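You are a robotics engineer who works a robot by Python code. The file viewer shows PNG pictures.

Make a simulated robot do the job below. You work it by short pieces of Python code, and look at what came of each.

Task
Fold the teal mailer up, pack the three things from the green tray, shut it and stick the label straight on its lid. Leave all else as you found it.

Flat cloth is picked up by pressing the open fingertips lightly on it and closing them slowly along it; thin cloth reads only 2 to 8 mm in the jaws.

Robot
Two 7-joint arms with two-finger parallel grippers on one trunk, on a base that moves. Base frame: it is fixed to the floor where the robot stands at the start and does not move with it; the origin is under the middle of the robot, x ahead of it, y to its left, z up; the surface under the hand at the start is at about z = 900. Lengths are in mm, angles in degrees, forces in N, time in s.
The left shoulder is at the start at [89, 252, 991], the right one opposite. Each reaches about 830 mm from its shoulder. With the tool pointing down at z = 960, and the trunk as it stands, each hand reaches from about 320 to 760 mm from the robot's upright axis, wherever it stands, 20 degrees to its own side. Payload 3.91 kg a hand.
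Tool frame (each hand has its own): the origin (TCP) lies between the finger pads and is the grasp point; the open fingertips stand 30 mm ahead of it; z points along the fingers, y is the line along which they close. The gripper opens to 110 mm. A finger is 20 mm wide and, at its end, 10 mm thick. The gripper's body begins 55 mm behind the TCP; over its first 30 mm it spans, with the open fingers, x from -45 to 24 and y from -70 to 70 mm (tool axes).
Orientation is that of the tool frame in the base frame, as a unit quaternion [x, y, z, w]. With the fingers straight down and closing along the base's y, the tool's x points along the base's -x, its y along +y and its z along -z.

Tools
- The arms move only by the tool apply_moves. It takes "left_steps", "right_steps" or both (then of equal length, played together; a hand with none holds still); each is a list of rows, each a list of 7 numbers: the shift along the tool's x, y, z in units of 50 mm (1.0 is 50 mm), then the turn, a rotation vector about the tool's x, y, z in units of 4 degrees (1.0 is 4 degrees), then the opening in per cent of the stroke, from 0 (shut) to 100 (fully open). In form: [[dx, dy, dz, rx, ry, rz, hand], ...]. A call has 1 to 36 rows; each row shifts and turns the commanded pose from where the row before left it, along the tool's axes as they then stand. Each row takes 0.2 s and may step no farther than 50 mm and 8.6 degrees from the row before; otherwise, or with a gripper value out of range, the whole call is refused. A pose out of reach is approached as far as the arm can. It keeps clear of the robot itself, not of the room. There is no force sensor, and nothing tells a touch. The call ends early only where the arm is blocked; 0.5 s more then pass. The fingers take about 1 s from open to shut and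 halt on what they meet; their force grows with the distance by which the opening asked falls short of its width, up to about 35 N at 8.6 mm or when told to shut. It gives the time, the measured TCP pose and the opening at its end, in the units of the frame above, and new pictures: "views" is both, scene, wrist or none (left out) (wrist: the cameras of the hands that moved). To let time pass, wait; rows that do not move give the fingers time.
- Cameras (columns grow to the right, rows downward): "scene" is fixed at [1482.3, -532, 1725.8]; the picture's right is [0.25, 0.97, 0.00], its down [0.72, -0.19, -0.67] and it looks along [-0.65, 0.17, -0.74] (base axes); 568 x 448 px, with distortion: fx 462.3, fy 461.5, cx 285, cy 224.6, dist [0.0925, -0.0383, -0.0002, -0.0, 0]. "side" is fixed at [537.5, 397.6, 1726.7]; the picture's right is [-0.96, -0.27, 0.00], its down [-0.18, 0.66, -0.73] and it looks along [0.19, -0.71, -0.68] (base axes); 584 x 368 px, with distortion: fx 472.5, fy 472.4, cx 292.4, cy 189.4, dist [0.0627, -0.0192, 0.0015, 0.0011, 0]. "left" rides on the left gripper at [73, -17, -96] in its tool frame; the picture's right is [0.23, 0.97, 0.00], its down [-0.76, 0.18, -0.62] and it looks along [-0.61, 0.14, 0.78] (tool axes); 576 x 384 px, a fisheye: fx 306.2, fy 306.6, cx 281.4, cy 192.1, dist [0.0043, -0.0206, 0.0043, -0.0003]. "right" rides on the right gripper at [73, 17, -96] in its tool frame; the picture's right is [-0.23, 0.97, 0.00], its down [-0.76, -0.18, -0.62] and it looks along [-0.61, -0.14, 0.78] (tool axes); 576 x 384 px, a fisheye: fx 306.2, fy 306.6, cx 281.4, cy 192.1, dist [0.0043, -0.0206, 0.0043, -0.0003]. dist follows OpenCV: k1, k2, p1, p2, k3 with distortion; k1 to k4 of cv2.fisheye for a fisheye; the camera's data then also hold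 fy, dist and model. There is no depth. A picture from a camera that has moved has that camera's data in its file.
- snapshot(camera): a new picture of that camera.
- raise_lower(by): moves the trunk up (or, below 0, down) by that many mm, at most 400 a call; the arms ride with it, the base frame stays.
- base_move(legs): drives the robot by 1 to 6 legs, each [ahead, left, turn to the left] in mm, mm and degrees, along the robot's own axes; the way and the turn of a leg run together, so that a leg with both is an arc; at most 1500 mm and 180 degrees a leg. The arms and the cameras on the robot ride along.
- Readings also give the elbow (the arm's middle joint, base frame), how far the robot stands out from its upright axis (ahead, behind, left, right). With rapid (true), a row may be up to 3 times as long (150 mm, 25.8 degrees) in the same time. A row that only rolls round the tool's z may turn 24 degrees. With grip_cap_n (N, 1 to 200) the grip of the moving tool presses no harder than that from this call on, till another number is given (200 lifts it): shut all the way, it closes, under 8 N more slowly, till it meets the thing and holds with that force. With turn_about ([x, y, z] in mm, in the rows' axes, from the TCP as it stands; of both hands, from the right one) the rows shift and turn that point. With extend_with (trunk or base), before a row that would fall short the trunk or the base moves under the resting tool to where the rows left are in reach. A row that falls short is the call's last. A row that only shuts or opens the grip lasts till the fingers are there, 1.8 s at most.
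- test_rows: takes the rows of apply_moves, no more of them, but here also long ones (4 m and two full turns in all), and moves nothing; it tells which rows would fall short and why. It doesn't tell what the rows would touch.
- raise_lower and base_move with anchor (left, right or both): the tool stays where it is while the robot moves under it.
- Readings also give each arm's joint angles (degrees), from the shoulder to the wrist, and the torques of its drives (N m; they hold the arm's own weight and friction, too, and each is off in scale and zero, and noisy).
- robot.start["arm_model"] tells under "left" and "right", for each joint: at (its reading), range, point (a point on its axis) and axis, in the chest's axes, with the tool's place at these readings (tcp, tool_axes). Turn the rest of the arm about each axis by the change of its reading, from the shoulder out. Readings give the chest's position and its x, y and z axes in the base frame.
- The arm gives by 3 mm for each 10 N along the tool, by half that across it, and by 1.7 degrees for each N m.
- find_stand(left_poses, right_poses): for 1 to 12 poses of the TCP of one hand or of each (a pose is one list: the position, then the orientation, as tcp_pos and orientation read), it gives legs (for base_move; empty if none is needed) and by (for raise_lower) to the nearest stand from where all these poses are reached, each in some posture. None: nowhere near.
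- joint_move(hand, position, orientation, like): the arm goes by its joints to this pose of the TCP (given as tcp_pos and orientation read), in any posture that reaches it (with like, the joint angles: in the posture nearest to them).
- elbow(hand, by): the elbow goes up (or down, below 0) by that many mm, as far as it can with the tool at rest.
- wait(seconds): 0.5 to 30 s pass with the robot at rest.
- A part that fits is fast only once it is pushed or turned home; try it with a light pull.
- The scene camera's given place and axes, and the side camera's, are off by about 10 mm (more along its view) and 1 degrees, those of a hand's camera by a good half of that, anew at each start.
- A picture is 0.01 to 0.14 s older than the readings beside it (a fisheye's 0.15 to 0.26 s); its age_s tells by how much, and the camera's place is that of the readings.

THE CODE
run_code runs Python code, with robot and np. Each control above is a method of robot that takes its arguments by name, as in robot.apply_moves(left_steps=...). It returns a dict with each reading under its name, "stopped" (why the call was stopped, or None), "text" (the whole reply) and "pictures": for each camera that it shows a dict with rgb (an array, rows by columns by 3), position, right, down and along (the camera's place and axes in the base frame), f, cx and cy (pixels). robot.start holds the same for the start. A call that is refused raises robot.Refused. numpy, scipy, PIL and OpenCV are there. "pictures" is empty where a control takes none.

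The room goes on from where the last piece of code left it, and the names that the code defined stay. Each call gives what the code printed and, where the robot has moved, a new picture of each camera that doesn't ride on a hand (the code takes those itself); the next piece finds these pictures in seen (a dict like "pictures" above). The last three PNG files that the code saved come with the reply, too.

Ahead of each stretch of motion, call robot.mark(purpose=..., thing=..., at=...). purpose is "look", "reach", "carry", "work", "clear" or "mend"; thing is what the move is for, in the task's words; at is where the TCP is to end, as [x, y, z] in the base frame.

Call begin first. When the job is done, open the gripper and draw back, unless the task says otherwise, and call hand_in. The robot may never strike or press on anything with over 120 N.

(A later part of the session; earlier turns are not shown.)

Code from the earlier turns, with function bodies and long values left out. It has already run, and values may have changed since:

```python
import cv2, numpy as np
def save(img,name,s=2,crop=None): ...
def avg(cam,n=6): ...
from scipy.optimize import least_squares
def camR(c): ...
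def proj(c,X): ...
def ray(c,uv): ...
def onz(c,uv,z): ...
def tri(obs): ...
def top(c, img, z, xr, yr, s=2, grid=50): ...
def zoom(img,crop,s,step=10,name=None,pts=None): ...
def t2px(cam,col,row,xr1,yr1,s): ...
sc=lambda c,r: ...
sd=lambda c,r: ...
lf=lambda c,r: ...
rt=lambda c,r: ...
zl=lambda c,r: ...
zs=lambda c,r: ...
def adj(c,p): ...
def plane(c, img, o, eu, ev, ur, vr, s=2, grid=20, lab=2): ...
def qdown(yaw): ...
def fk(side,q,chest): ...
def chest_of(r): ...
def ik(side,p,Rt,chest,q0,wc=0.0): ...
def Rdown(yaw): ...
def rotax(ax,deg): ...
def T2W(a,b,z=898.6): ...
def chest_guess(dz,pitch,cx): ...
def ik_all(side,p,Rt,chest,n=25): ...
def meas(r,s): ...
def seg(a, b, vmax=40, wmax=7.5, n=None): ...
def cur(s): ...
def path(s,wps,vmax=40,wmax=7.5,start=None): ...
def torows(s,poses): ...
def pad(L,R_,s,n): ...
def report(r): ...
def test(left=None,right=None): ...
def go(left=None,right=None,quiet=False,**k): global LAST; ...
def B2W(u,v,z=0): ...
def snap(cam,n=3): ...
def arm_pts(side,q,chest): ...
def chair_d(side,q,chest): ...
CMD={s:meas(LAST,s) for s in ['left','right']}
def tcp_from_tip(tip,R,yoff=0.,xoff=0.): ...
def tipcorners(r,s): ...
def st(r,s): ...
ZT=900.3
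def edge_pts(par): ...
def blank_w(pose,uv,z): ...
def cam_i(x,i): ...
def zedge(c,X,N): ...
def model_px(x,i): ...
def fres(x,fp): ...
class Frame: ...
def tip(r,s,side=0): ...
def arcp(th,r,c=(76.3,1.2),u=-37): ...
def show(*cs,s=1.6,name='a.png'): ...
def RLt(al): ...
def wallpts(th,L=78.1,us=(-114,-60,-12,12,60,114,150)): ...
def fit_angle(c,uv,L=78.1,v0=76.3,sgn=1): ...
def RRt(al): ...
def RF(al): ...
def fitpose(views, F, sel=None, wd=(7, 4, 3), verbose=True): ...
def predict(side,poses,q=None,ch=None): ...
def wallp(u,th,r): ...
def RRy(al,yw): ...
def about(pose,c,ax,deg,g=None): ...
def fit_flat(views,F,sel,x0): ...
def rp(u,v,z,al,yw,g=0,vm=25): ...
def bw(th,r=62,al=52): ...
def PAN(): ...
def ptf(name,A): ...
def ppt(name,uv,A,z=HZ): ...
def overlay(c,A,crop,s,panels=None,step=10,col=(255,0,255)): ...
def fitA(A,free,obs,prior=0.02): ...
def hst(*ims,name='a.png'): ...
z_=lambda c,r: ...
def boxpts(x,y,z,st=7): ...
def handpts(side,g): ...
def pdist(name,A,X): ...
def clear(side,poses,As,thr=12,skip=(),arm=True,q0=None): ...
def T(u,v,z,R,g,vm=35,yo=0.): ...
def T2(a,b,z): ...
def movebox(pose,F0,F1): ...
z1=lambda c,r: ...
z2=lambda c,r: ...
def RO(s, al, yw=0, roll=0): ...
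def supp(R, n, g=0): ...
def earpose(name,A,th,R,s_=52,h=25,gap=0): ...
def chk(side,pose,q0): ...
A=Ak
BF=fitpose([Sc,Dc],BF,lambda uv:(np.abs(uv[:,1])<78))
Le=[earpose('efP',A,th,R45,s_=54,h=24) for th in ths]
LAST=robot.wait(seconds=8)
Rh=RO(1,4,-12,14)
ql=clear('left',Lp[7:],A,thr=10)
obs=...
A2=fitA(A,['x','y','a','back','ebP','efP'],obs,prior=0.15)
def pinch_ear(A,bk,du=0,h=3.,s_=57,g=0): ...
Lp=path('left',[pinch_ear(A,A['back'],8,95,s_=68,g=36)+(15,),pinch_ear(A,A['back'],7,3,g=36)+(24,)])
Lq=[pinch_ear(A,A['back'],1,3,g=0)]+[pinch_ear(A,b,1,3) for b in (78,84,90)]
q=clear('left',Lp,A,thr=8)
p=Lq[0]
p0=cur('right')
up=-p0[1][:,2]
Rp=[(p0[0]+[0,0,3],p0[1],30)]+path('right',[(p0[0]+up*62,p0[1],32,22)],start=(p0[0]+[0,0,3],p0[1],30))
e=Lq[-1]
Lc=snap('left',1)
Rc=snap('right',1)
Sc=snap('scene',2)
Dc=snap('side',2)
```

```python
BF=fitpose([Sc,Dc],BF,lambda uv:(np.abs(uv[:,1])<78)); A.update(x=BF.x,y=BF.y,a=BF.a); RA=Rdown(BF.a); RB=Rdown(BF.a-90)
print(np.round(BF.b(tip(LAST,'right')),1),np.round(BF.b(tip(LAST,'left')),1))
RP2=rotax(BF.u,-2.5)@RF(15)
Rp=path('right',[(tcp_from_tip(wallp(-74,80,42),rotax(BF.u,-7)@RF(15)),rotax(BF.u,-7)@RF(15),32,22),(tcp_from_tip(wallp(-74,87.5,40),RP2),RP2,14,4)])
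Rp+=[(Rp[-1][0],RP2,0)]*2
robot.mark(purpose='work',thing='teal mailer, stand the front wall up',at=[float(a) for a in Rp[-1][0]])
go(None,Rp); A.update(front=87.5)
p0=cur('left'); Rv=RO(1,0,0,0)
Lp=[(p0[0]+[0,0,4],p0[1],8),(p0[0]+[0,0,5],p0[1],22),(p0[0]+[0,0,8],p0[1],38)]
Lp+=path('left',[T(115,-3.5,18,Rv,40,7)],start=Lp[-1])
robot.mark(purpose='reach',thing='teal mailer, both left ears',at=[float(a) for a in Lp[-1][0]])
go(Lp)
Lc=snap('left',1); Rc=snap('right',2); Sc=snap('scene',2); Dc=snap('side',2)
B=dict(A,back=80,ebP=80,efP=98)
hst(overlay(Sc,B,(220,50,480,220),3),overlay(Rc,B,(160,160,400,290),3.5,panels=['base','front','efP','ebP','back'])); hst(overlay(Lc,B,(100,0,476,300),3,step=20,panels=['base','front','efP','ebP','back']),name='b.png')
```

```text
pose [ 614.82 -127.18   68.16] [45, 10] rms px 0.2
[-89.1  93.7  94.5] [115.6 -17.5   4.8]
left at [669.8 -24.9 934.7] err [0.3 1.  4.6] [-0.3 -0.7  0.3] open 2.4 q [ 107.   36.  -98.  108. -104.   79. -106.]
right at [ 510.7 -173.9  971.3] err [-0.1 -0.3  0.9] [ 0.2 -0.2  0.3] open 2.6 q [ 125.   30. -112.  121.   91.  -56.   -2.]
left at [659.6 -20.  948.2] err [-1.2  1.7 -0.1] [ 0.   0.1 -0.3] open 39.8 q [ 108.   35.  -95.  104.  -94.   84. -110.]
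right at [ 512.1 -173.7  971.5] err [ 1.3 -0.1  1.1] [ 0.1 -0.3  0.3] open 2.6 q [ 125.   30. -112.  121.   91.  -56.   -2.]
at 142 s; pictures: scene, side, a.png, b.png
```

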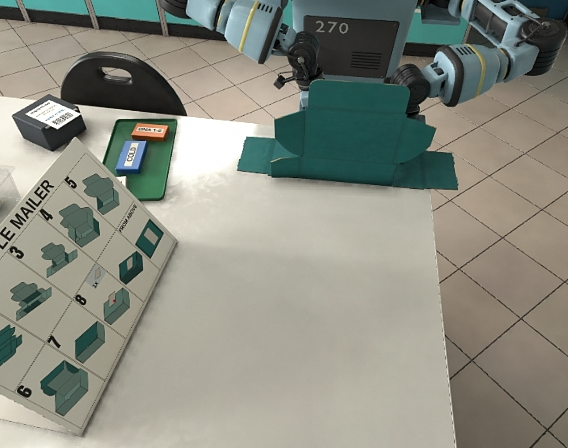

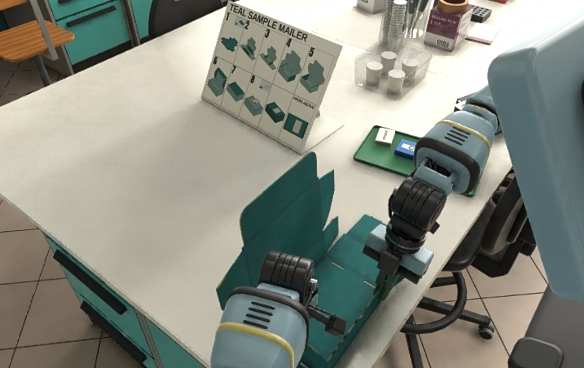

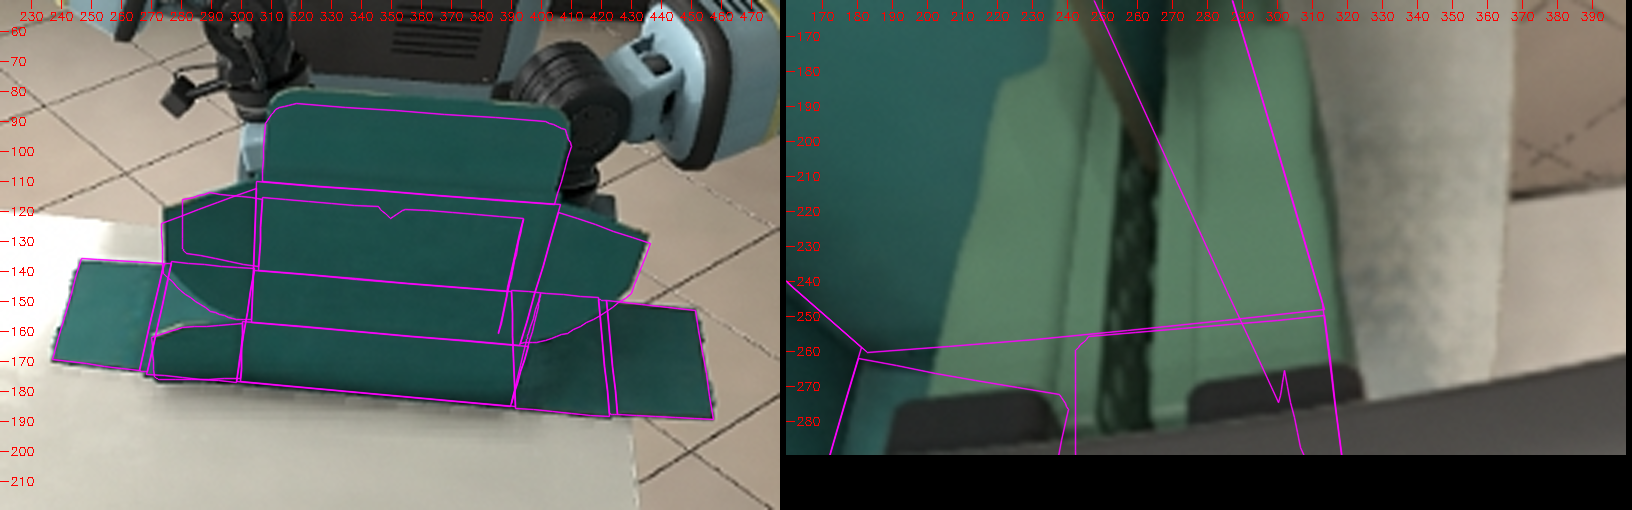

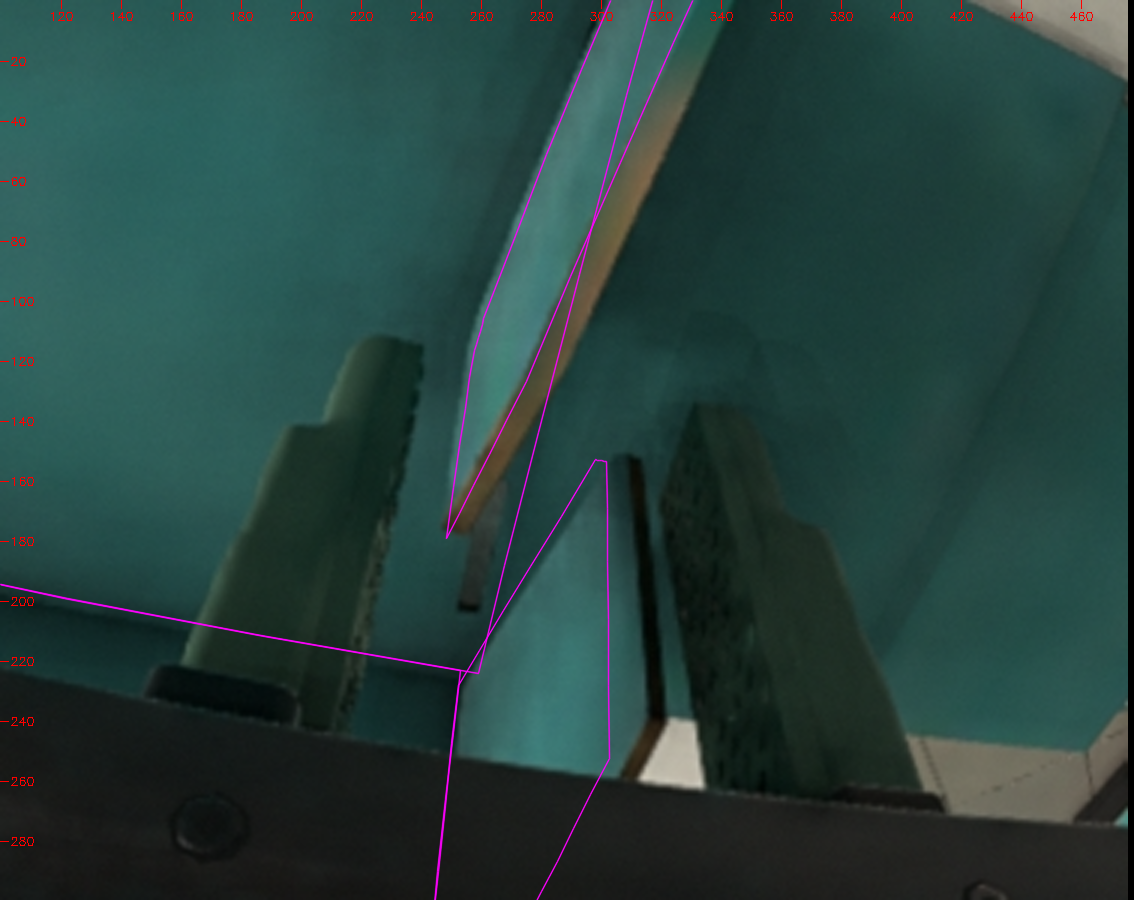

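```python
print(np.round(BF.b(tip(LAST,'left')),1))
e=BF.R.T@(meas(LAST,'left')[0]-CMD['left'][0]); print(e)
p=T(114.5-e[0]*.5,-1-e[1]*.5,11.5,Rv,0)[:3]
robot.mark(purpose='work',thing='teal mailer, hold both walls upright',at=[float(a) for a in p[0]-[0,0,9]])
go([(p[0],p[1],24),p,p],grip_cap_n=10,quiet=True); print(LAST['left_opening'],np.round(BF.b(tip(LAST,'left')),1))
go([(p[0]-[0,0,d],p[1],0) for d in (4,8,12,14)],quiet=True); go([cur('left')],grip_cap_n=30); print(np.round(BF.b(tip(LAST,'left')),1))
A.update(back=89,ebP=90,efP=90,front=88)
Lc=snap('left',1); Rc=snap('right',2); Sc=snap('scene',2); Dc=snap('side',2)
hst(overlay(Sc,A,(220,50,480,220),3),overlay(Lc,A,(100,0,476,300),2,step=20,panels=['base','front','efP','ebP','back']))
```

```text
[116.1  -1.6  17.9]
[ 1.15112037  1.80352583 -0.1       ]
2.7 [115.1  -0.7  12.6]
left at [659.5 -21.5 932.7] err [0.5 0.6 4.9] [-0.1 -0.1  0.2] open 2.5 q [ 107.   35.  -96.  104.  -96.   83. -110.]
right at [ 512.  -173.5  971.5] err [1.2 0.1 1.1] [ 0.4  0.4 -0.1] open 2.6 q [ 125.   30. -112.  120.   92.  -56.   -2.]
[114.7  -2.2   2.4]
at 146 s; pictures: scene, side, a.png
```

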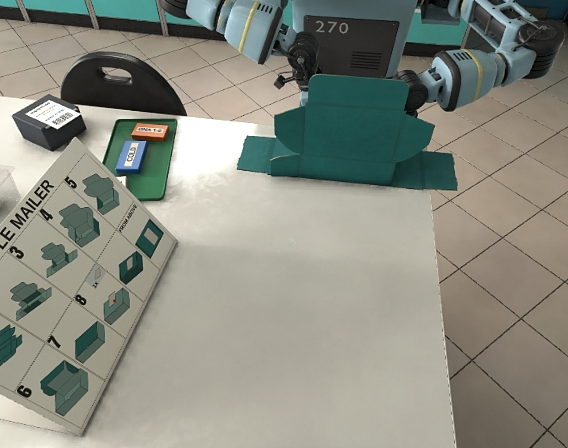

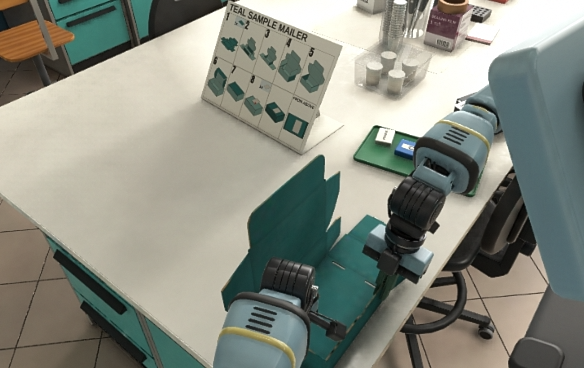

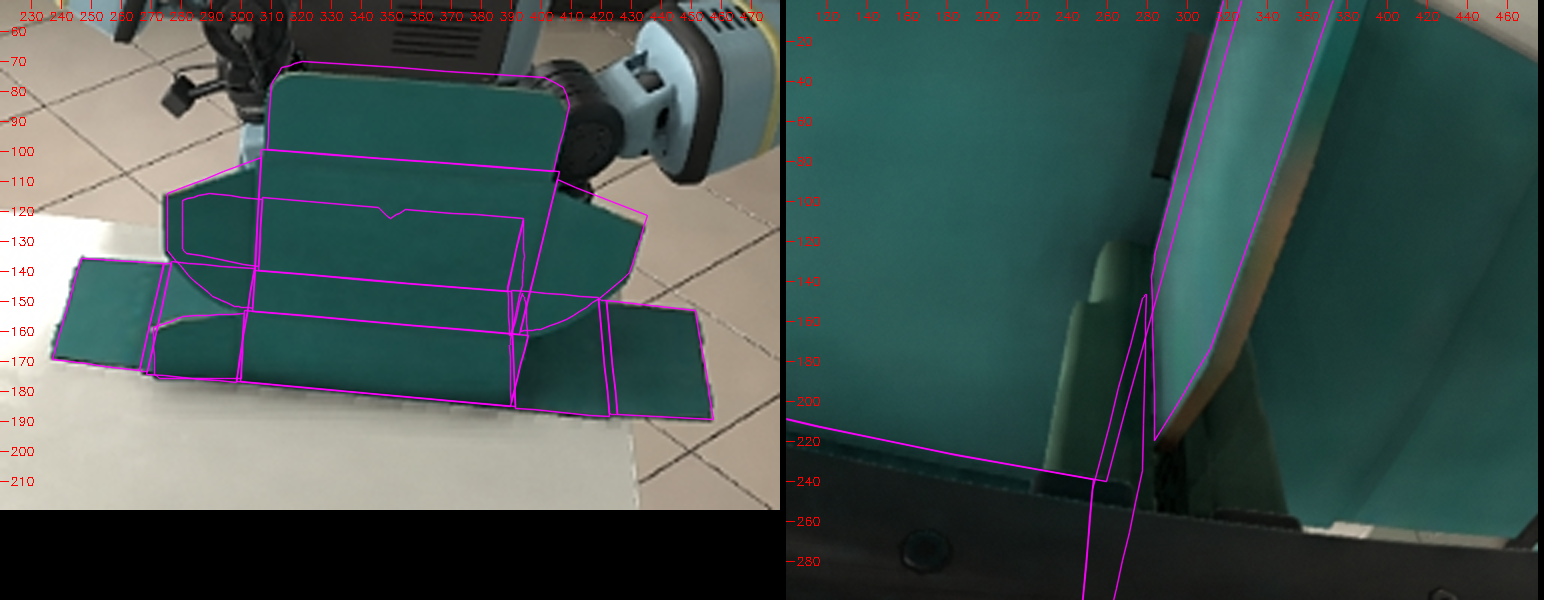

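```python
A.update(back=86.5,dN=-12)
p0=cur('right'); up=-p0[1][:,2]
Rp=[(p0[0],p0[1],28)]
e0=earpose('ebN',A,A['ebN'],RO(-1,48,0,4),gap=16,s_=54); e1=(e0[0]-BF.u*42+[0,0,8],e0[1],0)
Rp+=path('right',[(p0[0]+up*58,p0[1],28,30),T(-175,55,112,rotax([0,0,1],-48)@RF(10),10),T(-228,-10,90,RO(-1,24,0),0),T(-232,-85,55,RO(-1,42,0,2),0),e1,e0+(23,)],start=Rp[-1])
qr=clear('right',Rp,A,skip=[('f','front')],thr=9); print(len(Rp),np.round(qr[-1]))
sw=[(0,0,4,48),(14,0,4,49),(30,2,3,50),(46,6,2,50),(64,12,1,50),(82,19,0,49),(100,26,0,48),(118,33,0,47),(134,40,0,46),(146,47,0,45),(156,52,0,45),(163,55,0,45)]
Re=[earpose('ebN',A,th,RO(-1,al,yw,ro),s_=54,h=24) for th,yw,ro,al in sw]
q=clear('right',Re,[dict(A,ebN=s[0]) for s in sw],q0=qr[-1],skip=[('f','ebN')],thr=9); print(np.round(q[-1]))
print([np.round(BF.b(p[0]+p[1][:,2]*30)).tolist() for p in Re])
def handgap(pl,pr):
    a=np.vstack(list(handpts('left',pl[2]).values()))[::3]@pl[1].T+pl[0]; b=np.vstack(list(handpts('right',pr[2]).values()))[::3]@pr[1].T+pr[0]
    from scipy.spatial import cKDTree
    return round(cKDTree(a).query(b)[0].min())
print([handgap(cur('left'),p) for p in Re])
```

```text
24 [ 105.   37. -103.   69.  142.  -59.   11.]
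6 [('joint', 3, -5)]
7 [('joint', 3, -14)]
8 [('joint', 3, -16)]
9 [('joint', 3, -16)]
10 [('body', 'efN', 8), ('joint', 3, -16)]
11 [('body', 'efN', 9), ('joint', 3, -16)]
[ 150.   -9. -163.  117.  166.   32.   84.]
[[-168.0, -88.0, 24.0], [-169.0, -76.0, 25.0], [-167.0, -61.0, 26.0], [-160.0, -47.0, 27.0], [-148.0, -34.0, 28.0], [-132.0, -26.0, 28.0], [-114.0, -23.0, 28.0], [-96.0, -27.0, 28.0], [-82.0, -34.0, 28.0], [-74.0, -41.0, 27.0], [-68.0, -48.0, 27.0], [-65.0, -53.0, 27.0]]
[234, 232, 227, 218, 206, 190, 172, 153, 138, 114, 97, 86]
at 146 s; pictures: none, as the robot has not moved
```

```python
t=test(None,Rp+Re)
ch=chest_of(LAST)
for i in (0,3,6,9,11):
    q,e,mg=ik('right',Re[i][0],Re[i][1],ch,[95,40,-85,100,100,-45,60],0.3); print(i,round(e,1),round(mg),np.round(q),round(chair_d('right',q,ch)))
```

```text
every row is in reach
0 0.0 46 [ 88.  41. -74.  76. 118. -67.  24.] 113
3 0.0 49 [ 85.  50. -74.  95. 114. -54.  35.] 91
6 0.0 29 [ 87.  51. -82. 115.  74. -39.  88.] 92
9 0.0 26 [ 81.  39. -75. 118.  43. -58. 127.] 96
11 0.0 27 [ 79.  34. -72. 117.  35. -66. 135.] 108
at 146 s; pictures: scene, side
```

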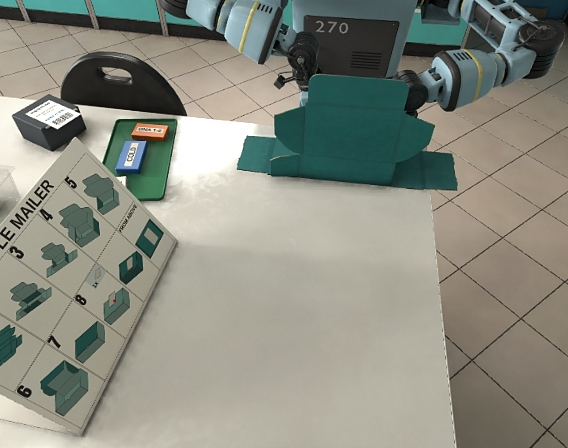

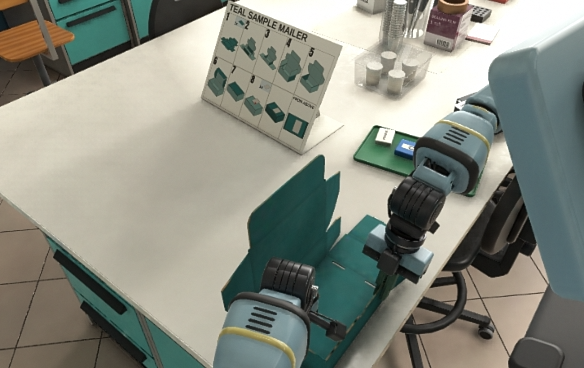

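```python
sw=[(0,0,4,48),(14,0,4,47),(30,2,3,45),(46,5,2,42),(64,10,1,38),(82,16,0,34),(100,23,0,31),(118,30,0,29),(134,38,0,28),(146,46,0,28),(156,53,0,28),(163,57,0,28)]
Re=[earpose('ebN',A,th,RO(-1,al,yw,ro),s_=54,h=24) for th,yw,ro,al in sw]
q=clear('right',Re,[dict(A,ebN=s[0]) for s in sw],q0=qr[-1],skip=[('f','ebN')],thr=12); print(np.round(q).tolist()[::2],[round(chair_d('right',a,ch)) for a in qr[-6:]+q])
print([handgap(cur('left'),p) for p in Re[-4:]])
```

```text
7 [('joint', 3, 6)]
8 [('joint', 3, 1)]
9 [('joint', 3, 0)]
10 [('joint', 3, 3)]
11 [('body', 'lid', 9), ('joint', 3, 4)]
[[106.0, 41.0, -104.0, 77.0, 141.0, -55.0, 13.0], [110.0, 45.0, -108.0, 88.0, 135.0, -49.0, 21.0], [121.0, 45.0, -120.0, 102.0, 121.0, -36.0, 46.0], [136.0, 32.0, -136.0, 111.0, 103.0, -23.0, 88.0], [144.0, 15.0, -146.0, 110.0, 88.0, -15.0, 130.0], [143.0, 10.0, -144.0, 109.0, 73.0, -22.0, 161.0]] [189, 174, 168, 167, 171, 176, 165, 164, 168, 180, 206, 246, 296, 329, 348, 357, 355, 356]
[111, 89, 71, 61]
at 146 s; pictures: none, as the robot has not moved
```

```python
def gor(Rp,n=4,Lp=None,lim=112,**k):
    for i in range(0,len(Rp),n):
        go(Lp[i:i+n] if Lp and Lp[i:i+n] else None,Rp[i:i+n],quiet=True,**k); d=chair_d('right',LAST['right_joint angles'],chest_of(LAST)); e=np.linalg.norm(meas(LAST,'right')[0]-CMD['right'][0])
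        print(i,'chair',round(d),'err',round(e,1),np.round(LAST['right_joint angles']))
        if d<lim or LAST['stopped'] or e>12: return False
    return True
robot.mark(purpose='reach',thing='teal mailer, right back ear',at=[float(a) for a in Rp[-1][0]])
ok=gor(Rp[:16],16) and gor(Rp[16:],8)
if ok:
    Rc0=snap('right',1); t=test(None,Re)
    if 'every row' in t['text']:
        robot.mark(purpose='work',thing='teal mailer, right back ear',at=[float(a) for a in Re[-1][0]])
        if gor(Re[:4],4) and gor(Re[4:],8): LAST=robot.wait(seconds=2.5)
    Rc=snap('right',1); pn=['base','front','efN','ebN','back']
    hst(overlay(Rc0,A,(0,0,576,300),1.4,step=0,panels=pn),overlay(Rc,dict(A,ebN=161),(0,0,576,300),1.4,step=0,panels=pn)); report(LAST)
```

```text
0 chair 232 err 0.9 [ 130.   51. -114.  108.  113.  -61.   41.]
0 chair 173 err 2.2 [ 104.   37. -101.   68.  141.  -59.   12.]
every row is in reach
0 chair 177 err 2.6 [ 113.   47. -111.   94.  129.  -43.   30.]
0 chair 297 err 0.6 [ 124.   23. -120.  108.   68.  -47.  152.]
left at [660.1 -22.9 932.3] err [ 1.1 -0.8  4.5] [-0.2 -0.3  0.2] open 2.8 q [ 106.   35.  -97.  103.  -96.   82. -110.]
right at [ 624.  -209.7  953.5] err [-0.6  0.3  0.1] [ 0.  -0.1  0.1] open 0.1 q [ 124.   23. -120.  108.   68.  -47.  152.]
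at 158 s; pictures: scene, side, a.png
```

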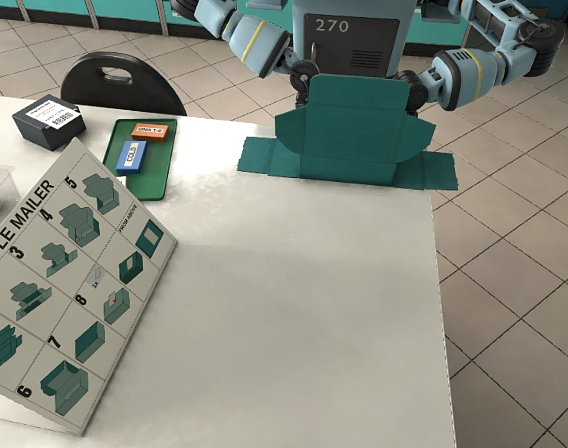

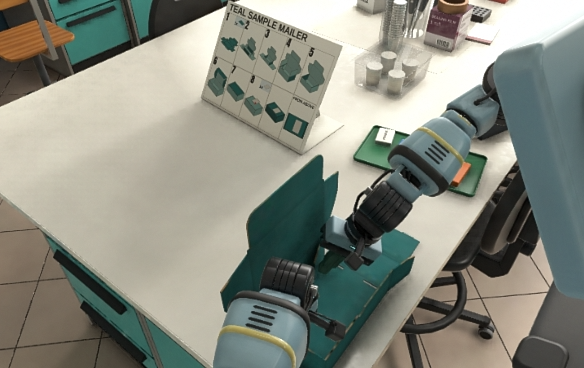

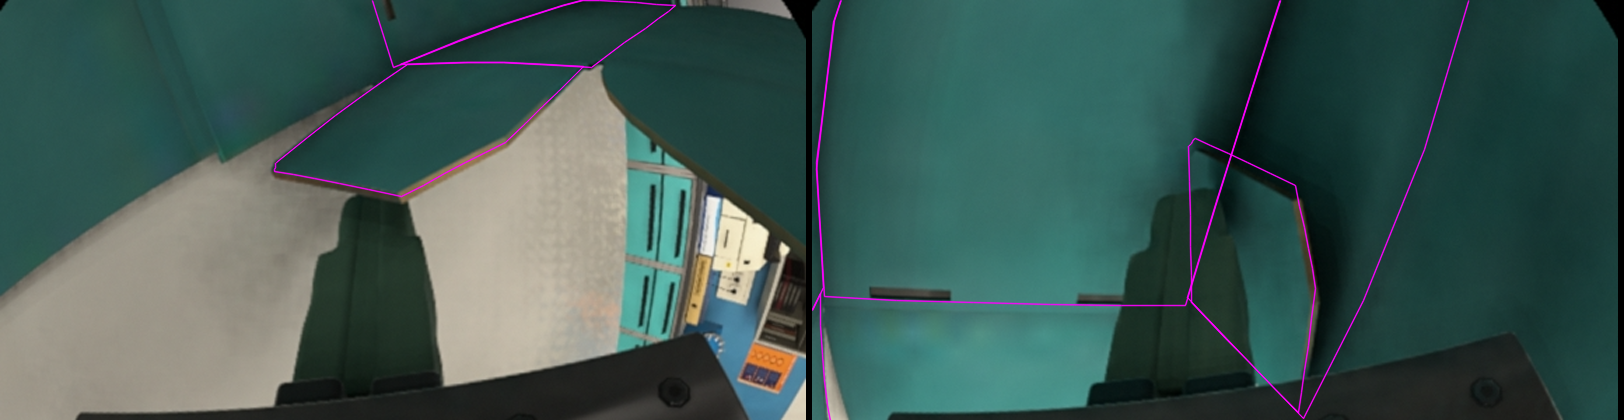

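```python
Rp=[Re[i] for i in (10,9,8,7,6,5)]
Rp+=path('right',[T(-165,-8,40,RO(-1,34,9),0,20),T(-200,20,48,RO(-1,34,3),0,25)],start=Rp[-1])
robot.mark(purpose='clear',thing='teal mailer, right back ear',at=[float(a) for a in Rp[-1][0]])
gor(Rp,12); A.update(ebN=90)
Rc=snap('right',1); Dc=snap('side',2)
hst(overlay(Rc,A,(200,0,576,260),2.4,step=20,panels=pn),overlay(Dc,A,(300,200,440,330),4.5,panels=pn))
R35=RO(-1,35)
Rp=path('right',[T(-214,70,40,R35,0,30),T(-205,114,30,R35,0,25),earpose('efN',A,-10,R35,s_=54,h=24,gap=14)+(22,)])
ths=[2,18,36,54,72,90,108,124,139,151,158,162]
Re=[earpose('efN',A,th,R35,s_=54,h=24) for th in ths]
qr=clear('right',Rp,A,thr=4); q=clear('right',Re,[dict(A,efN=t) for t in ths],skip=[('f','efN')],q0=qr[-1],thr=8); print(np.round(qr[-1]),np.round(q[-1]),[round(chair_d('right',a,ch)) for a in qr+q],[handgap(cur('left'),p) for p in Re[-3:]])
```

```text
0 chair 183 err 1.4 [ 122.   57. -115.  113.  115.  -47.   44.]
[ 122.   59. -120.  130.   98.  -39.   60.] [ 121.   37. -117.  116.  103.  -34.   67.] [179, 171, 168, 163, 170, 177, 178, 179, 182, 186, 192, 199, 205, 211, 218, 224, 227, 229] [132, 127, 125]
at 161 s; pictures: scene, side, a.png
```

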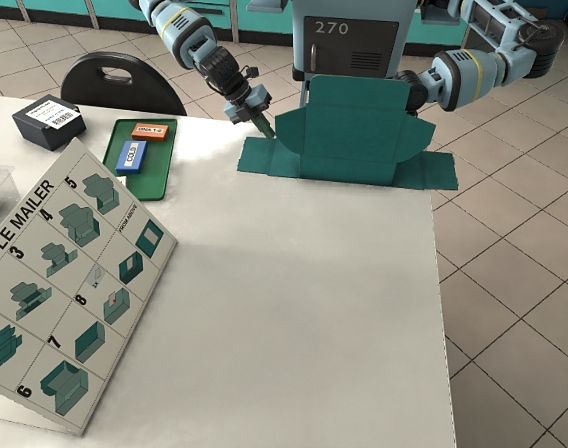

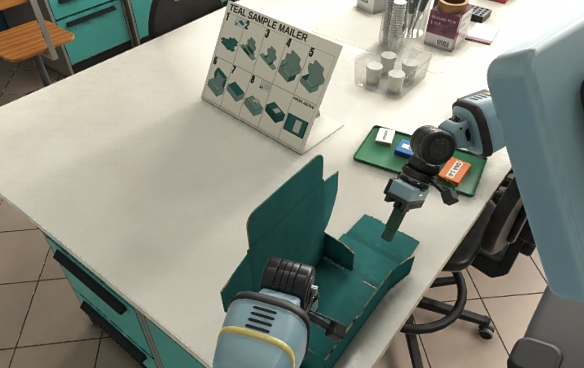

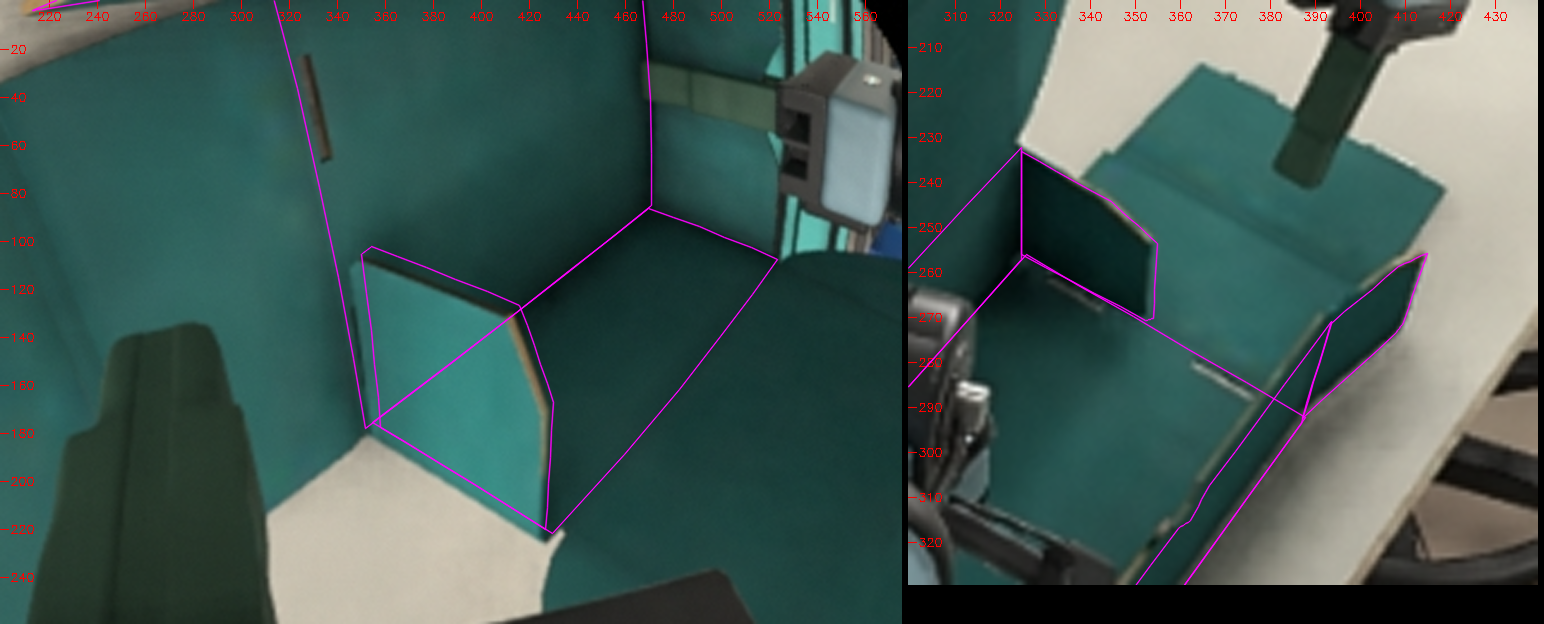

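```python
Lc=snap('left',2); Sc=snap('scene',3); Dc=snap('side',3)
F2=fitpose([Sc,Dc],BF,lambda uv:(np.abs(uv[:,1])<78)); print(BF.b(F2.o),F2.a-BF.a)
B=dict(A,x=F2.x,y=F2.y,a=F2.a)
hst(overlay(Lc,B,(200,0,420,260),3,step=20,panels=['base','front','efP','ebP','back']),overlay(Dc,B,(330,235,430,350),7,panels=pn+['oN']))
```

```text
pose [ 617.3  -128.39   68.38] [42, 18] rms px 0.2
[-0.19647944 -2.75269219  0.        ] 0.21536387076588426
at 161 s; pictures: a.png
```

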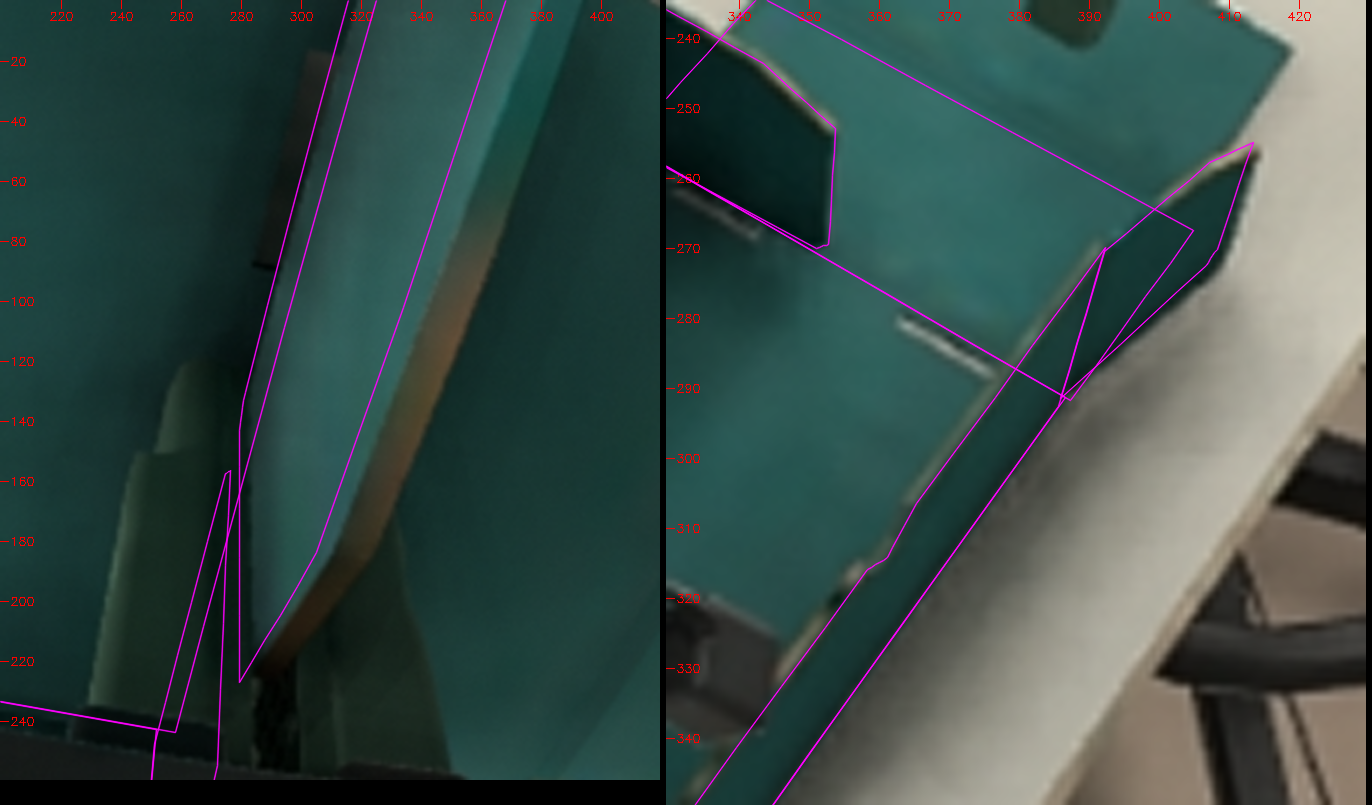

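```python
BF=F2; A.update(x=BF.x,y=BF.y,a=BF.a,front=89,efN=-12); RA=Rdown(BF.a); RB=Rdown(BF.a-90); R35=RO(-1,35)
Rp=path('right',[T(-214,70,40,R35,0,30),T(-205,116,30,R35,0,25),earpose('efN',A,-12,R35,s_=54,h=24,gap=14)+(22,)])
ths=[2,18,36,54,72,90,108,124,139,151,158,163]
Re=[earpose('efN',A,th,R35,s_=54,h=24) for th in ths]
robot.mark(purpose='reach',thing='teal mailer, right front ear',at=[float(a) for a in Rp[-1][0]])
if gor(Rp,12):
    robot.mark(purpose='work',thing='teal mailer, right front ear',at=[float(a) for a in Re[-1][0]])
    if gor(Re,12):
        LAST=robot.wait(seconds=3); Rc0=snap('right',1)
        Rp=[Re[i] for i in (10,9,8,7,6,5,4)]
        Rp+=path('right',[T(-190,10,45,RO(-1,38),0,25),T(-260,0,50,RO(-1,42),0,35)],start=Rp[-1])
        robot.mark(purpose='clear',thing='teal mailer, right front ear',at=[float(a) for a in Rp[-1][0]])
        gor(Rp,14); A.update(efN=90)
        Rc=snap('right',1); Dc=snap('side',2)
        hst(overlay(Rc,A,(200,0,576,260),2.4,step=20,panels=pn),overlay(Dc,A,(300,200,440,330),4.5,panels=pn))
```

```text
0 chair 175 err 1.9 [ 122.   59. -120.  130.   99.  -39.   59.]
0 chair 224 err 1.7 [ 119.   38. -116.  114.  103.  -35.   65.]
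0 chair 147 err 1.7 [ 111.   63. -105.  100.  129.  -56.   19.]
at 171 s; pictures: scene, side, a.png
```

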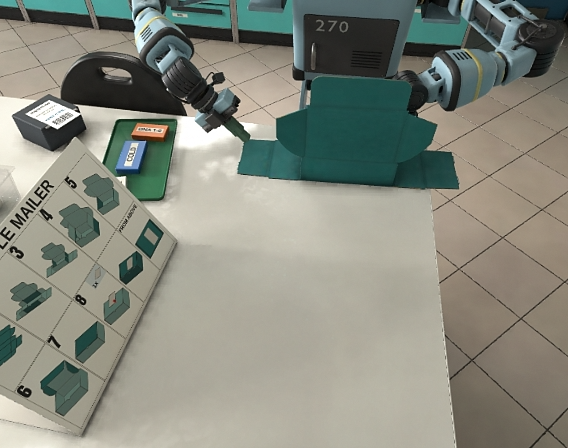

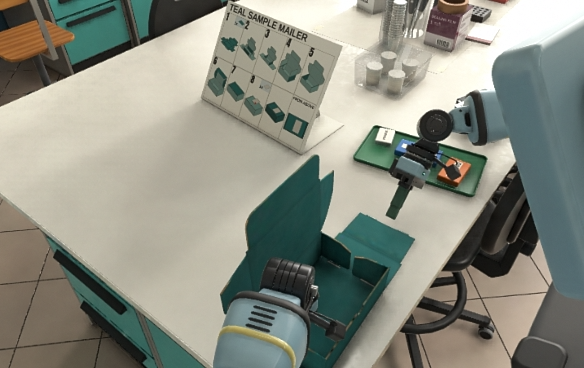

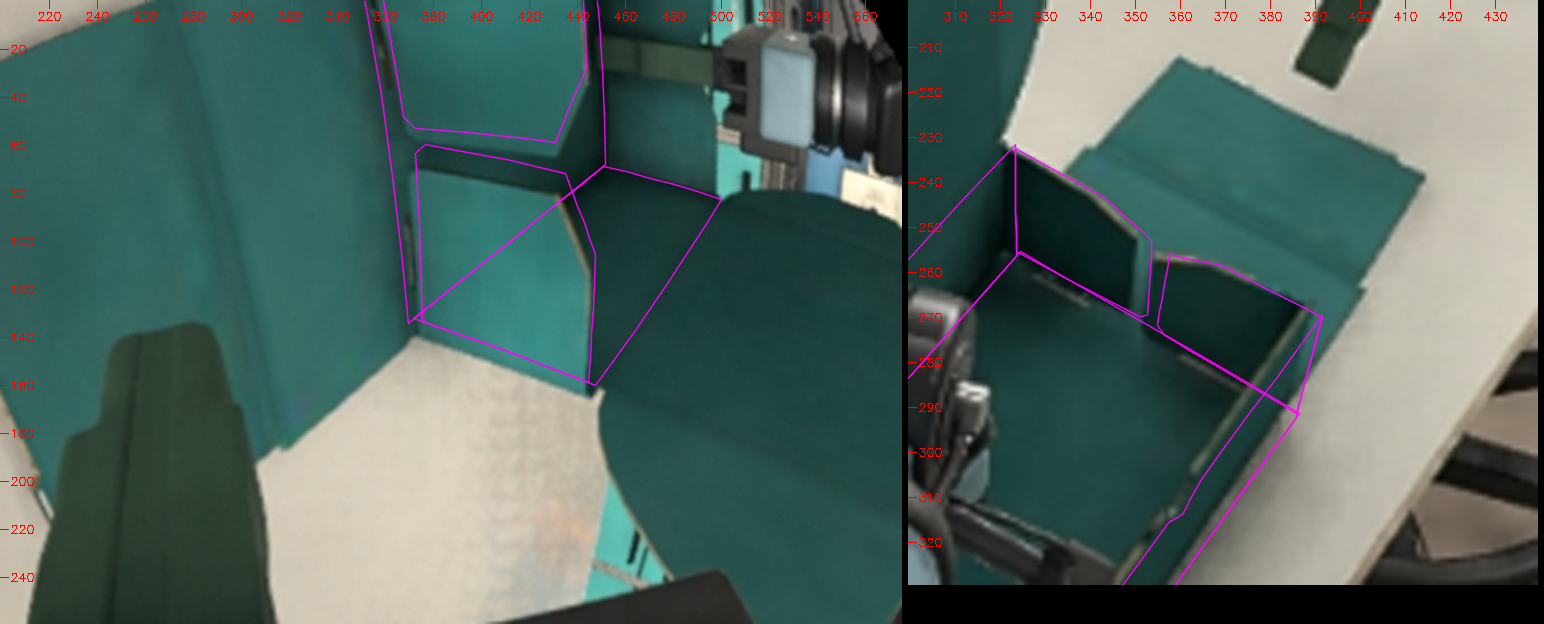

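```python
Sc=snap('scene',3); Dc=snap('side',3)
BF=fitpose([Sc,Dc],BF,lambda uv:(np.abs(uv[:,1])<78)); A.update(x=BF.x,y=BF.y,a=BF.a); RA=Rdown(BF.a); RB=Rdown(BF.a-90)
print(np.round(BF.b(tip(LAST,'left')),1))
def rollA(A,sg,tho,sig): 
    n='P' if sg>0 else 'N'; B=dict(A); B['o'+n]=tho; B['s'+n]=sig/2; B['i'+n]=sig/2; return B
def rollpose(A,sg,tho,sig,al,w,r=55,yw=0,v=0):
    n_='P' if sg>0 else 'N'; B=rollA(A,sg,tho,sig); Rm,_=ptf('i'+n_,B); n=-Rm[:,2]; X=ppt('i'+n_,[(sg*(202.3+r),v)],B,z=0)[0]
    R=RO(sg,al,yw); c=X+n*(5*abs(R[:,1]@n)+10*abs(R[:,0]@n))
    return (tcp_from_tip(c,R,-sg*(w/2+5)),R,w)
R1=path('right',[T(-292,0,42,RO(-1,44,-8),0,16),T(-292,0,28,RO(-1,44,-10),0,8),T(-256,0,28,RO(-1,44,-10),0,13)])
SW=[(13,5,44,0,-10),(22,9,44,0,-8),(32,13,44,0,-6),(43,17,44,0,-4),(54,22,44,15,-2),(65,27,44,35,0),(76,31,43,55,0),(85,36,41,72,0),(90,43,39,78,0),(91,53,36,78,0),(91,63,33,78,0)]
R2=[rollpose(A,-1,a,b,al,w,yw=yw) for a,b,al,w,yw in SW]
qr=predict('right',R1); print([round(chair_d('right',a,ch)) for a in qr])
q=clear('right',R2,[rollA(A,-1,a,b) for a,b,*_ in SW],q0=qr[-1],thr=8,skip=[('f','iN')]); print(np.round(q[-1]),[round(chair_d('right',a,ch)) for a in q])
for p in R2: print(np.round(BF.b(p[0]+p[1]@[0,p[2]/2+5,30])),np.round(BF.b(p[0]+p[1]@[0,-p[2]/2,30])),end=' | ')
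```

```text
pose [ 620.92 -128.94   70.1 ] [42, 23] rms px 0.23
[113.1  -0.5   1.8]
[140, 136, 134, 132, 129, 131, 134, 137]
[ 123.   40. -110.  104.  118.  -49.   49.] [136, 147, 159, 170, 178, 184, 192, 202, 211, 222, 233]
[-254.   -0.   32.] [-258.   -1.   28.] | [-247.   -0.   56.] [-250.   -1.   52.] | [-233.    0.   80.] [-236.   -0.   77.] | [-212.    0.  104.] [-216.   -0.  100.] | [-185.   -0.  122.] [-200.   -1.  108.] | [-155.   -0.  133.] [-184.   -0.  105.] | [-124.    0.  137.] [-168.    0.   96.] | [-97.  -0. 133.] [-155.   -0.   83.] | [-79.  -0. 126.] [-144.   -0.   74.] | [-70.   0. 118.] [-137.    0.   69.] | [-64.  -0. 110.] [-134.   -0.   65.] |
at 171 s; pictures: none, as the robot has not moved
```

```python
HOLD=cur('left'); H0=(HOLD[0]+[0,0,3.5],HOLD[1],0); pv=BF.w(125,0,0)
Lp=[about(H0,pv,BF.v,a) for a in (1,4,7,10)]
robot.mark(purpose='work',thing='teal mailer, tip the right end up',at=[float(a) for a in Lp[-1][0]])
Ra=path('right',[T(-297,0,60,RO(-1,44,-7),0,13),T(-297,0,28,RO(-1,44,-10),0,12)])
go(Lp,Ra)
Rc=snap('right',1); Dc=snap('side',2); Sc=snap('scene',1)
B=dict(A,pitch=10,oP=10); c=pv+rotax(BF.v,10)@(BF.o-pv); B.update(x=c[0],y=c[1],z=c[2]-ZT)
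hst(overlay(Sc,B,(200,50,480,220),2.8),overlay(Dc,B,(300,170,450,330),4,panels=pn+['oN','iN']))
```

```text
left at [661.6 -14.9 934. ] err [0.7 2.  1.2] [ 0.3 -0.1 -0.1] open 2.8 q [ 104.   41.  -94.  106.  -94.   75. -114.]
right at [ 517.7 -429.7  949.1] err [ 1.4 -1.  -0.8] [ 0.1 -0.  -0.1] open 0.1 q [ 106.   58. -102.   84.  136.  -69.   -2.]
at 173 s; pictures: scene, side, a.png
```

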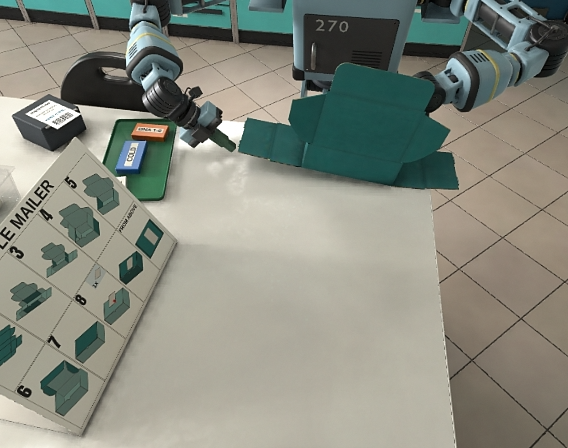

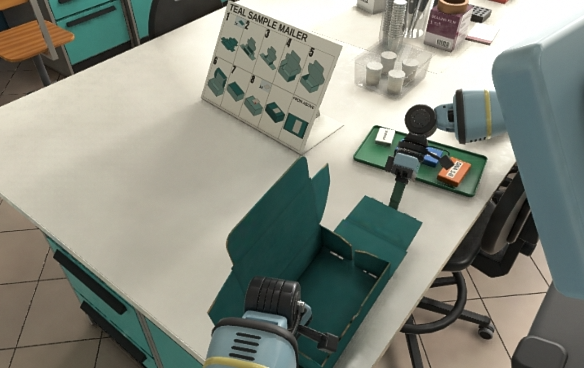

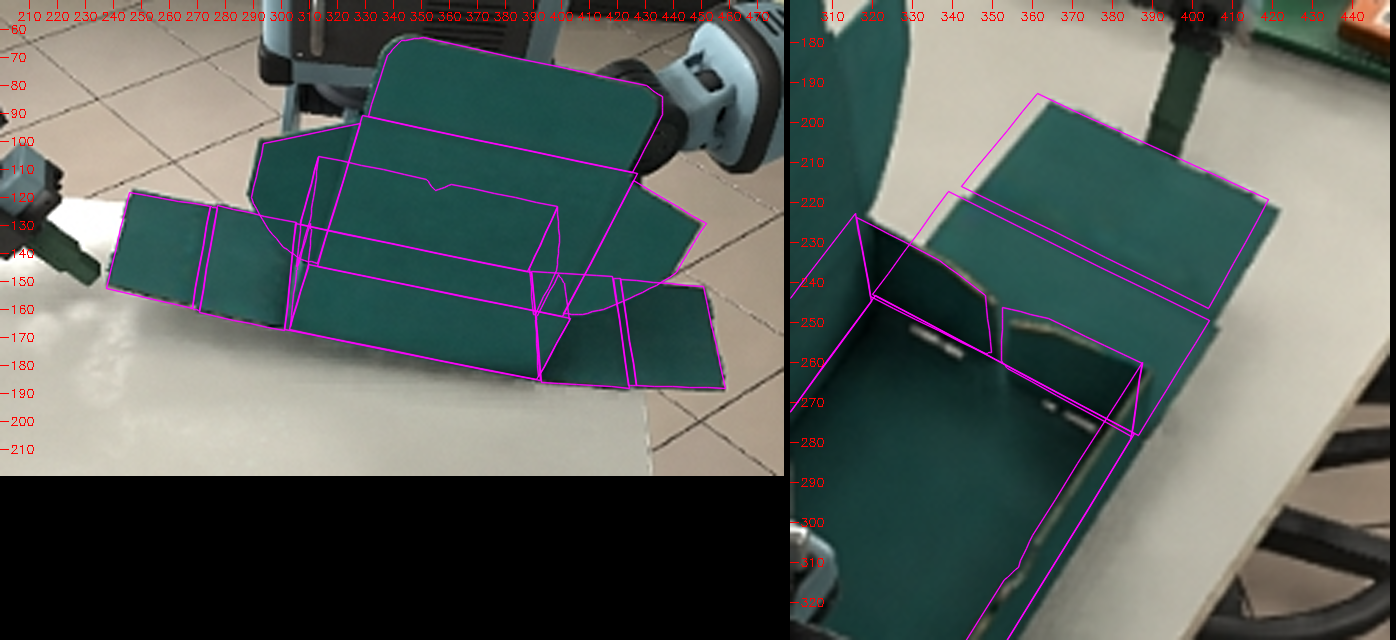

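```python
Rp=path('right',[T(-256,2,28,RO(-1,44,-10),0,14)])+[R2[0],R2[0],R2[1],R2[2],R2[3]]
Lp=[cur('left')]*3+[about(H0,pv,BF.v,a) for a in (7,4,1)]+[H0,HOLD]
robot.mark(purpose='work',thing='teal mailer, right end wall',at=[float(a) for a in Rp[-1][0]])
go(Lp,Rp)
Rc=snap('right',1); Dc=snap('side',2); Sc=snap('scene',2)
B=rollA(A,-1,43,17)
hst(overlay(Sc,B,(200,50,480,220),2.8),overlay(Dc,B,(300,170,450,330),4,panels=pn+['oN','iN']))
```

```text
left at [659.1 -21.9 933.9] err [0.1 0.2 6.1] [-0.7  0.   0.2] open 2.8 q [ 106.   35.  -96.  104.  -96.   82. -110.]
right at [ 543.3 -353.4 1020.9] err [ 1.2 -1.5 -1.1] [-0.  -0.1  0.2] open 0.1 q [ 116.   56. -103.   97.  134.  -60.   19.]
at 176 s; pictures: scene, side, a.png
```

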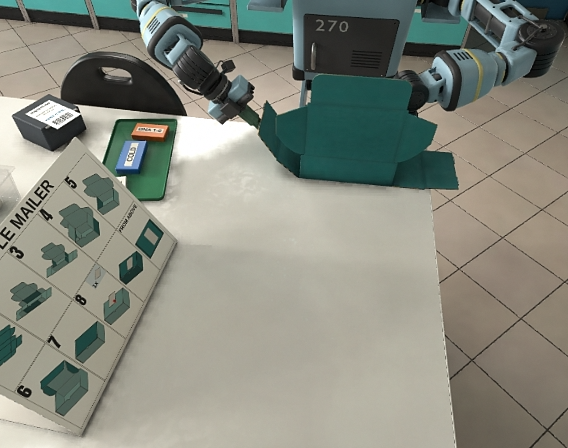

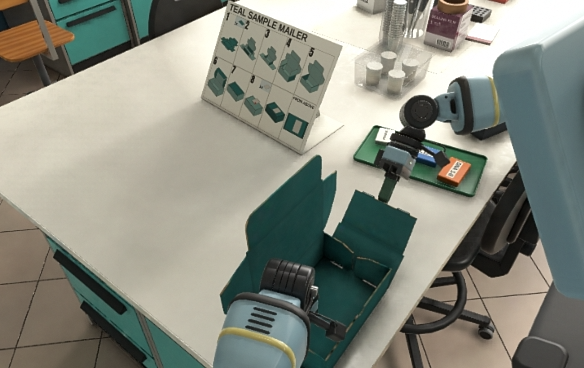

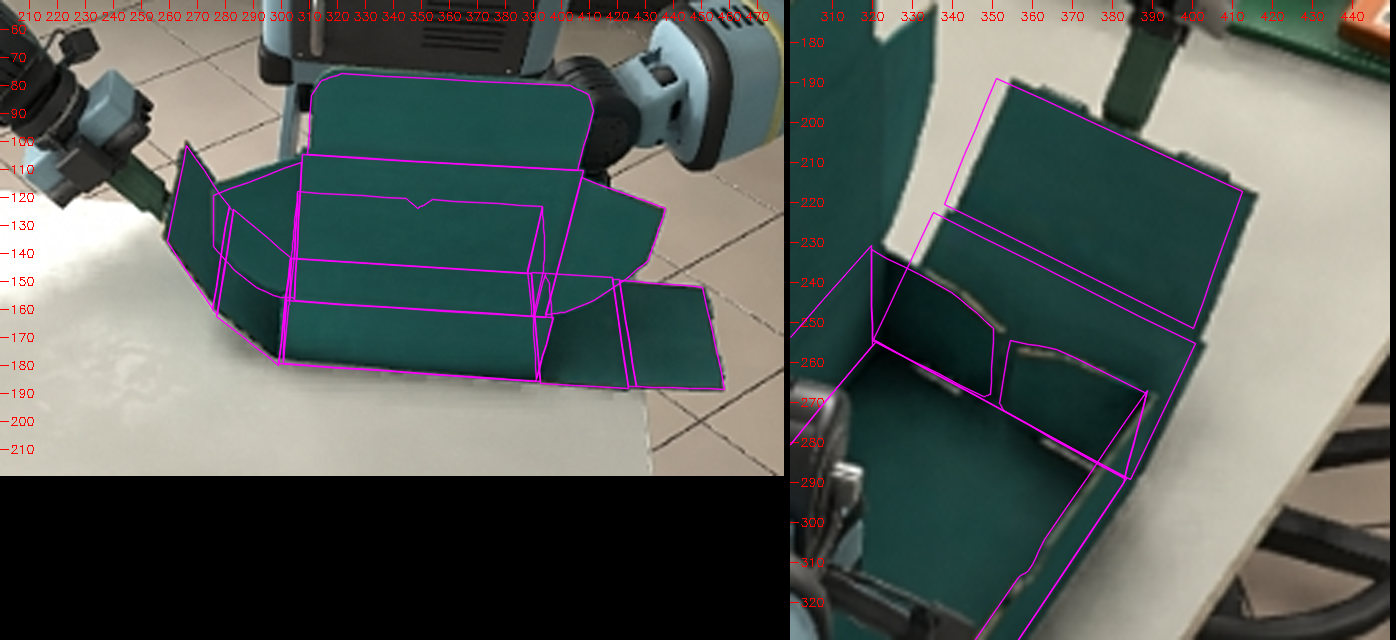

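```python
z1=lambda c,r:np.array([200+c/2.8-.5,50+r/2.8-.5]); z2=lambda c,r:np.array([300+(c-790)/4-.5,170+r/4-.5])
def fitH(A,free,obs,prior=0.05):   # pose pivots about the held end
    A=dict(A); hold=ppt('base',[(118,0)],A,z=0)[0]; x0=np.array([A.get(k,0) for k in free],float)
    def mk(x):
        B=dict(A); B.update(zip(free,x)); B['x']=B['y']=0; B['z']=0; d=hold+[B.get('dx',0),B.get('dy',0),0]-ppt('base',[(118,0)],B,z=0)[0]; B.update(x=d[0],y=d[1],z=d[2]); return B
    def f(x):
        B=mk(x); return np.r_[np.concatenate([proj(c,ppt(n,uv,B))[0]-px for c,n,uv,px in obs]),(x-x0)*prior]
    s=least_squares(f,x0,loss='soft_l1'); B=mk(s.x); print({k:round(float(B[k]),1) for k in free+['x','y','z']},np.round(s.fun[:-len(free)],1)); B['dx']=B['dy']=0; return B
obs=[(Dc,'iN',(-279.7,-70.8),z2(1013,78)),(Dc,'iN',(-279.7,70.8),z2(1258,194)),(Dc,'oN',(-195.5,78.3),z2(1204,344)),(Dc,'front',(-114,154.4),z2(1154,394)),(Dc,'ebN',(-188,-137.3),z2(1004,330)),(Dc,'base',(-112,40.5),z2(1069,454)),
(Sc,'iN',(-279.7,70.8),z1(186,141)),(Sc,'iN',(-279.7,-70.8),z1(165,237)),(Sc,'oN',(-195.5,-78.3),z1(217,314)),(Sc,'iP',(279.7,-70.8),z1(725,389)),(Sc,'iP',(279.7,70.8),z1(705,286)),(Sc,'dP',(176.5,-273.5),z1(665,206))]
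B=fitH(rollA(A,-1,43,17),['a','pitch','dx','dy','oN','iN','front','back','oP'],obs)
```

```text
{'a': 69.3, 'pitch': 0.5, 'dx': -1.5, 'dy': 0.0, 'oN': 42.3, 'iN': 6.8, 'front': 89.5, 'back': 87.2, 'oP': 1.4, 'x': 617.9, 'y': -128.3, 'z': 1.0} [-0.6  0.1 -0.6 -0.1  0.4  0.8 -0.   0.  -0.1  0.5 -0.3  0.1 -0.1  0.1
 -0.5 -0.2 -0.5 -1.2 -0.3 -0.3 -0.3  0.1  0.1  0.2]
at 176 s; pictures: none, as the robot has not moved
```

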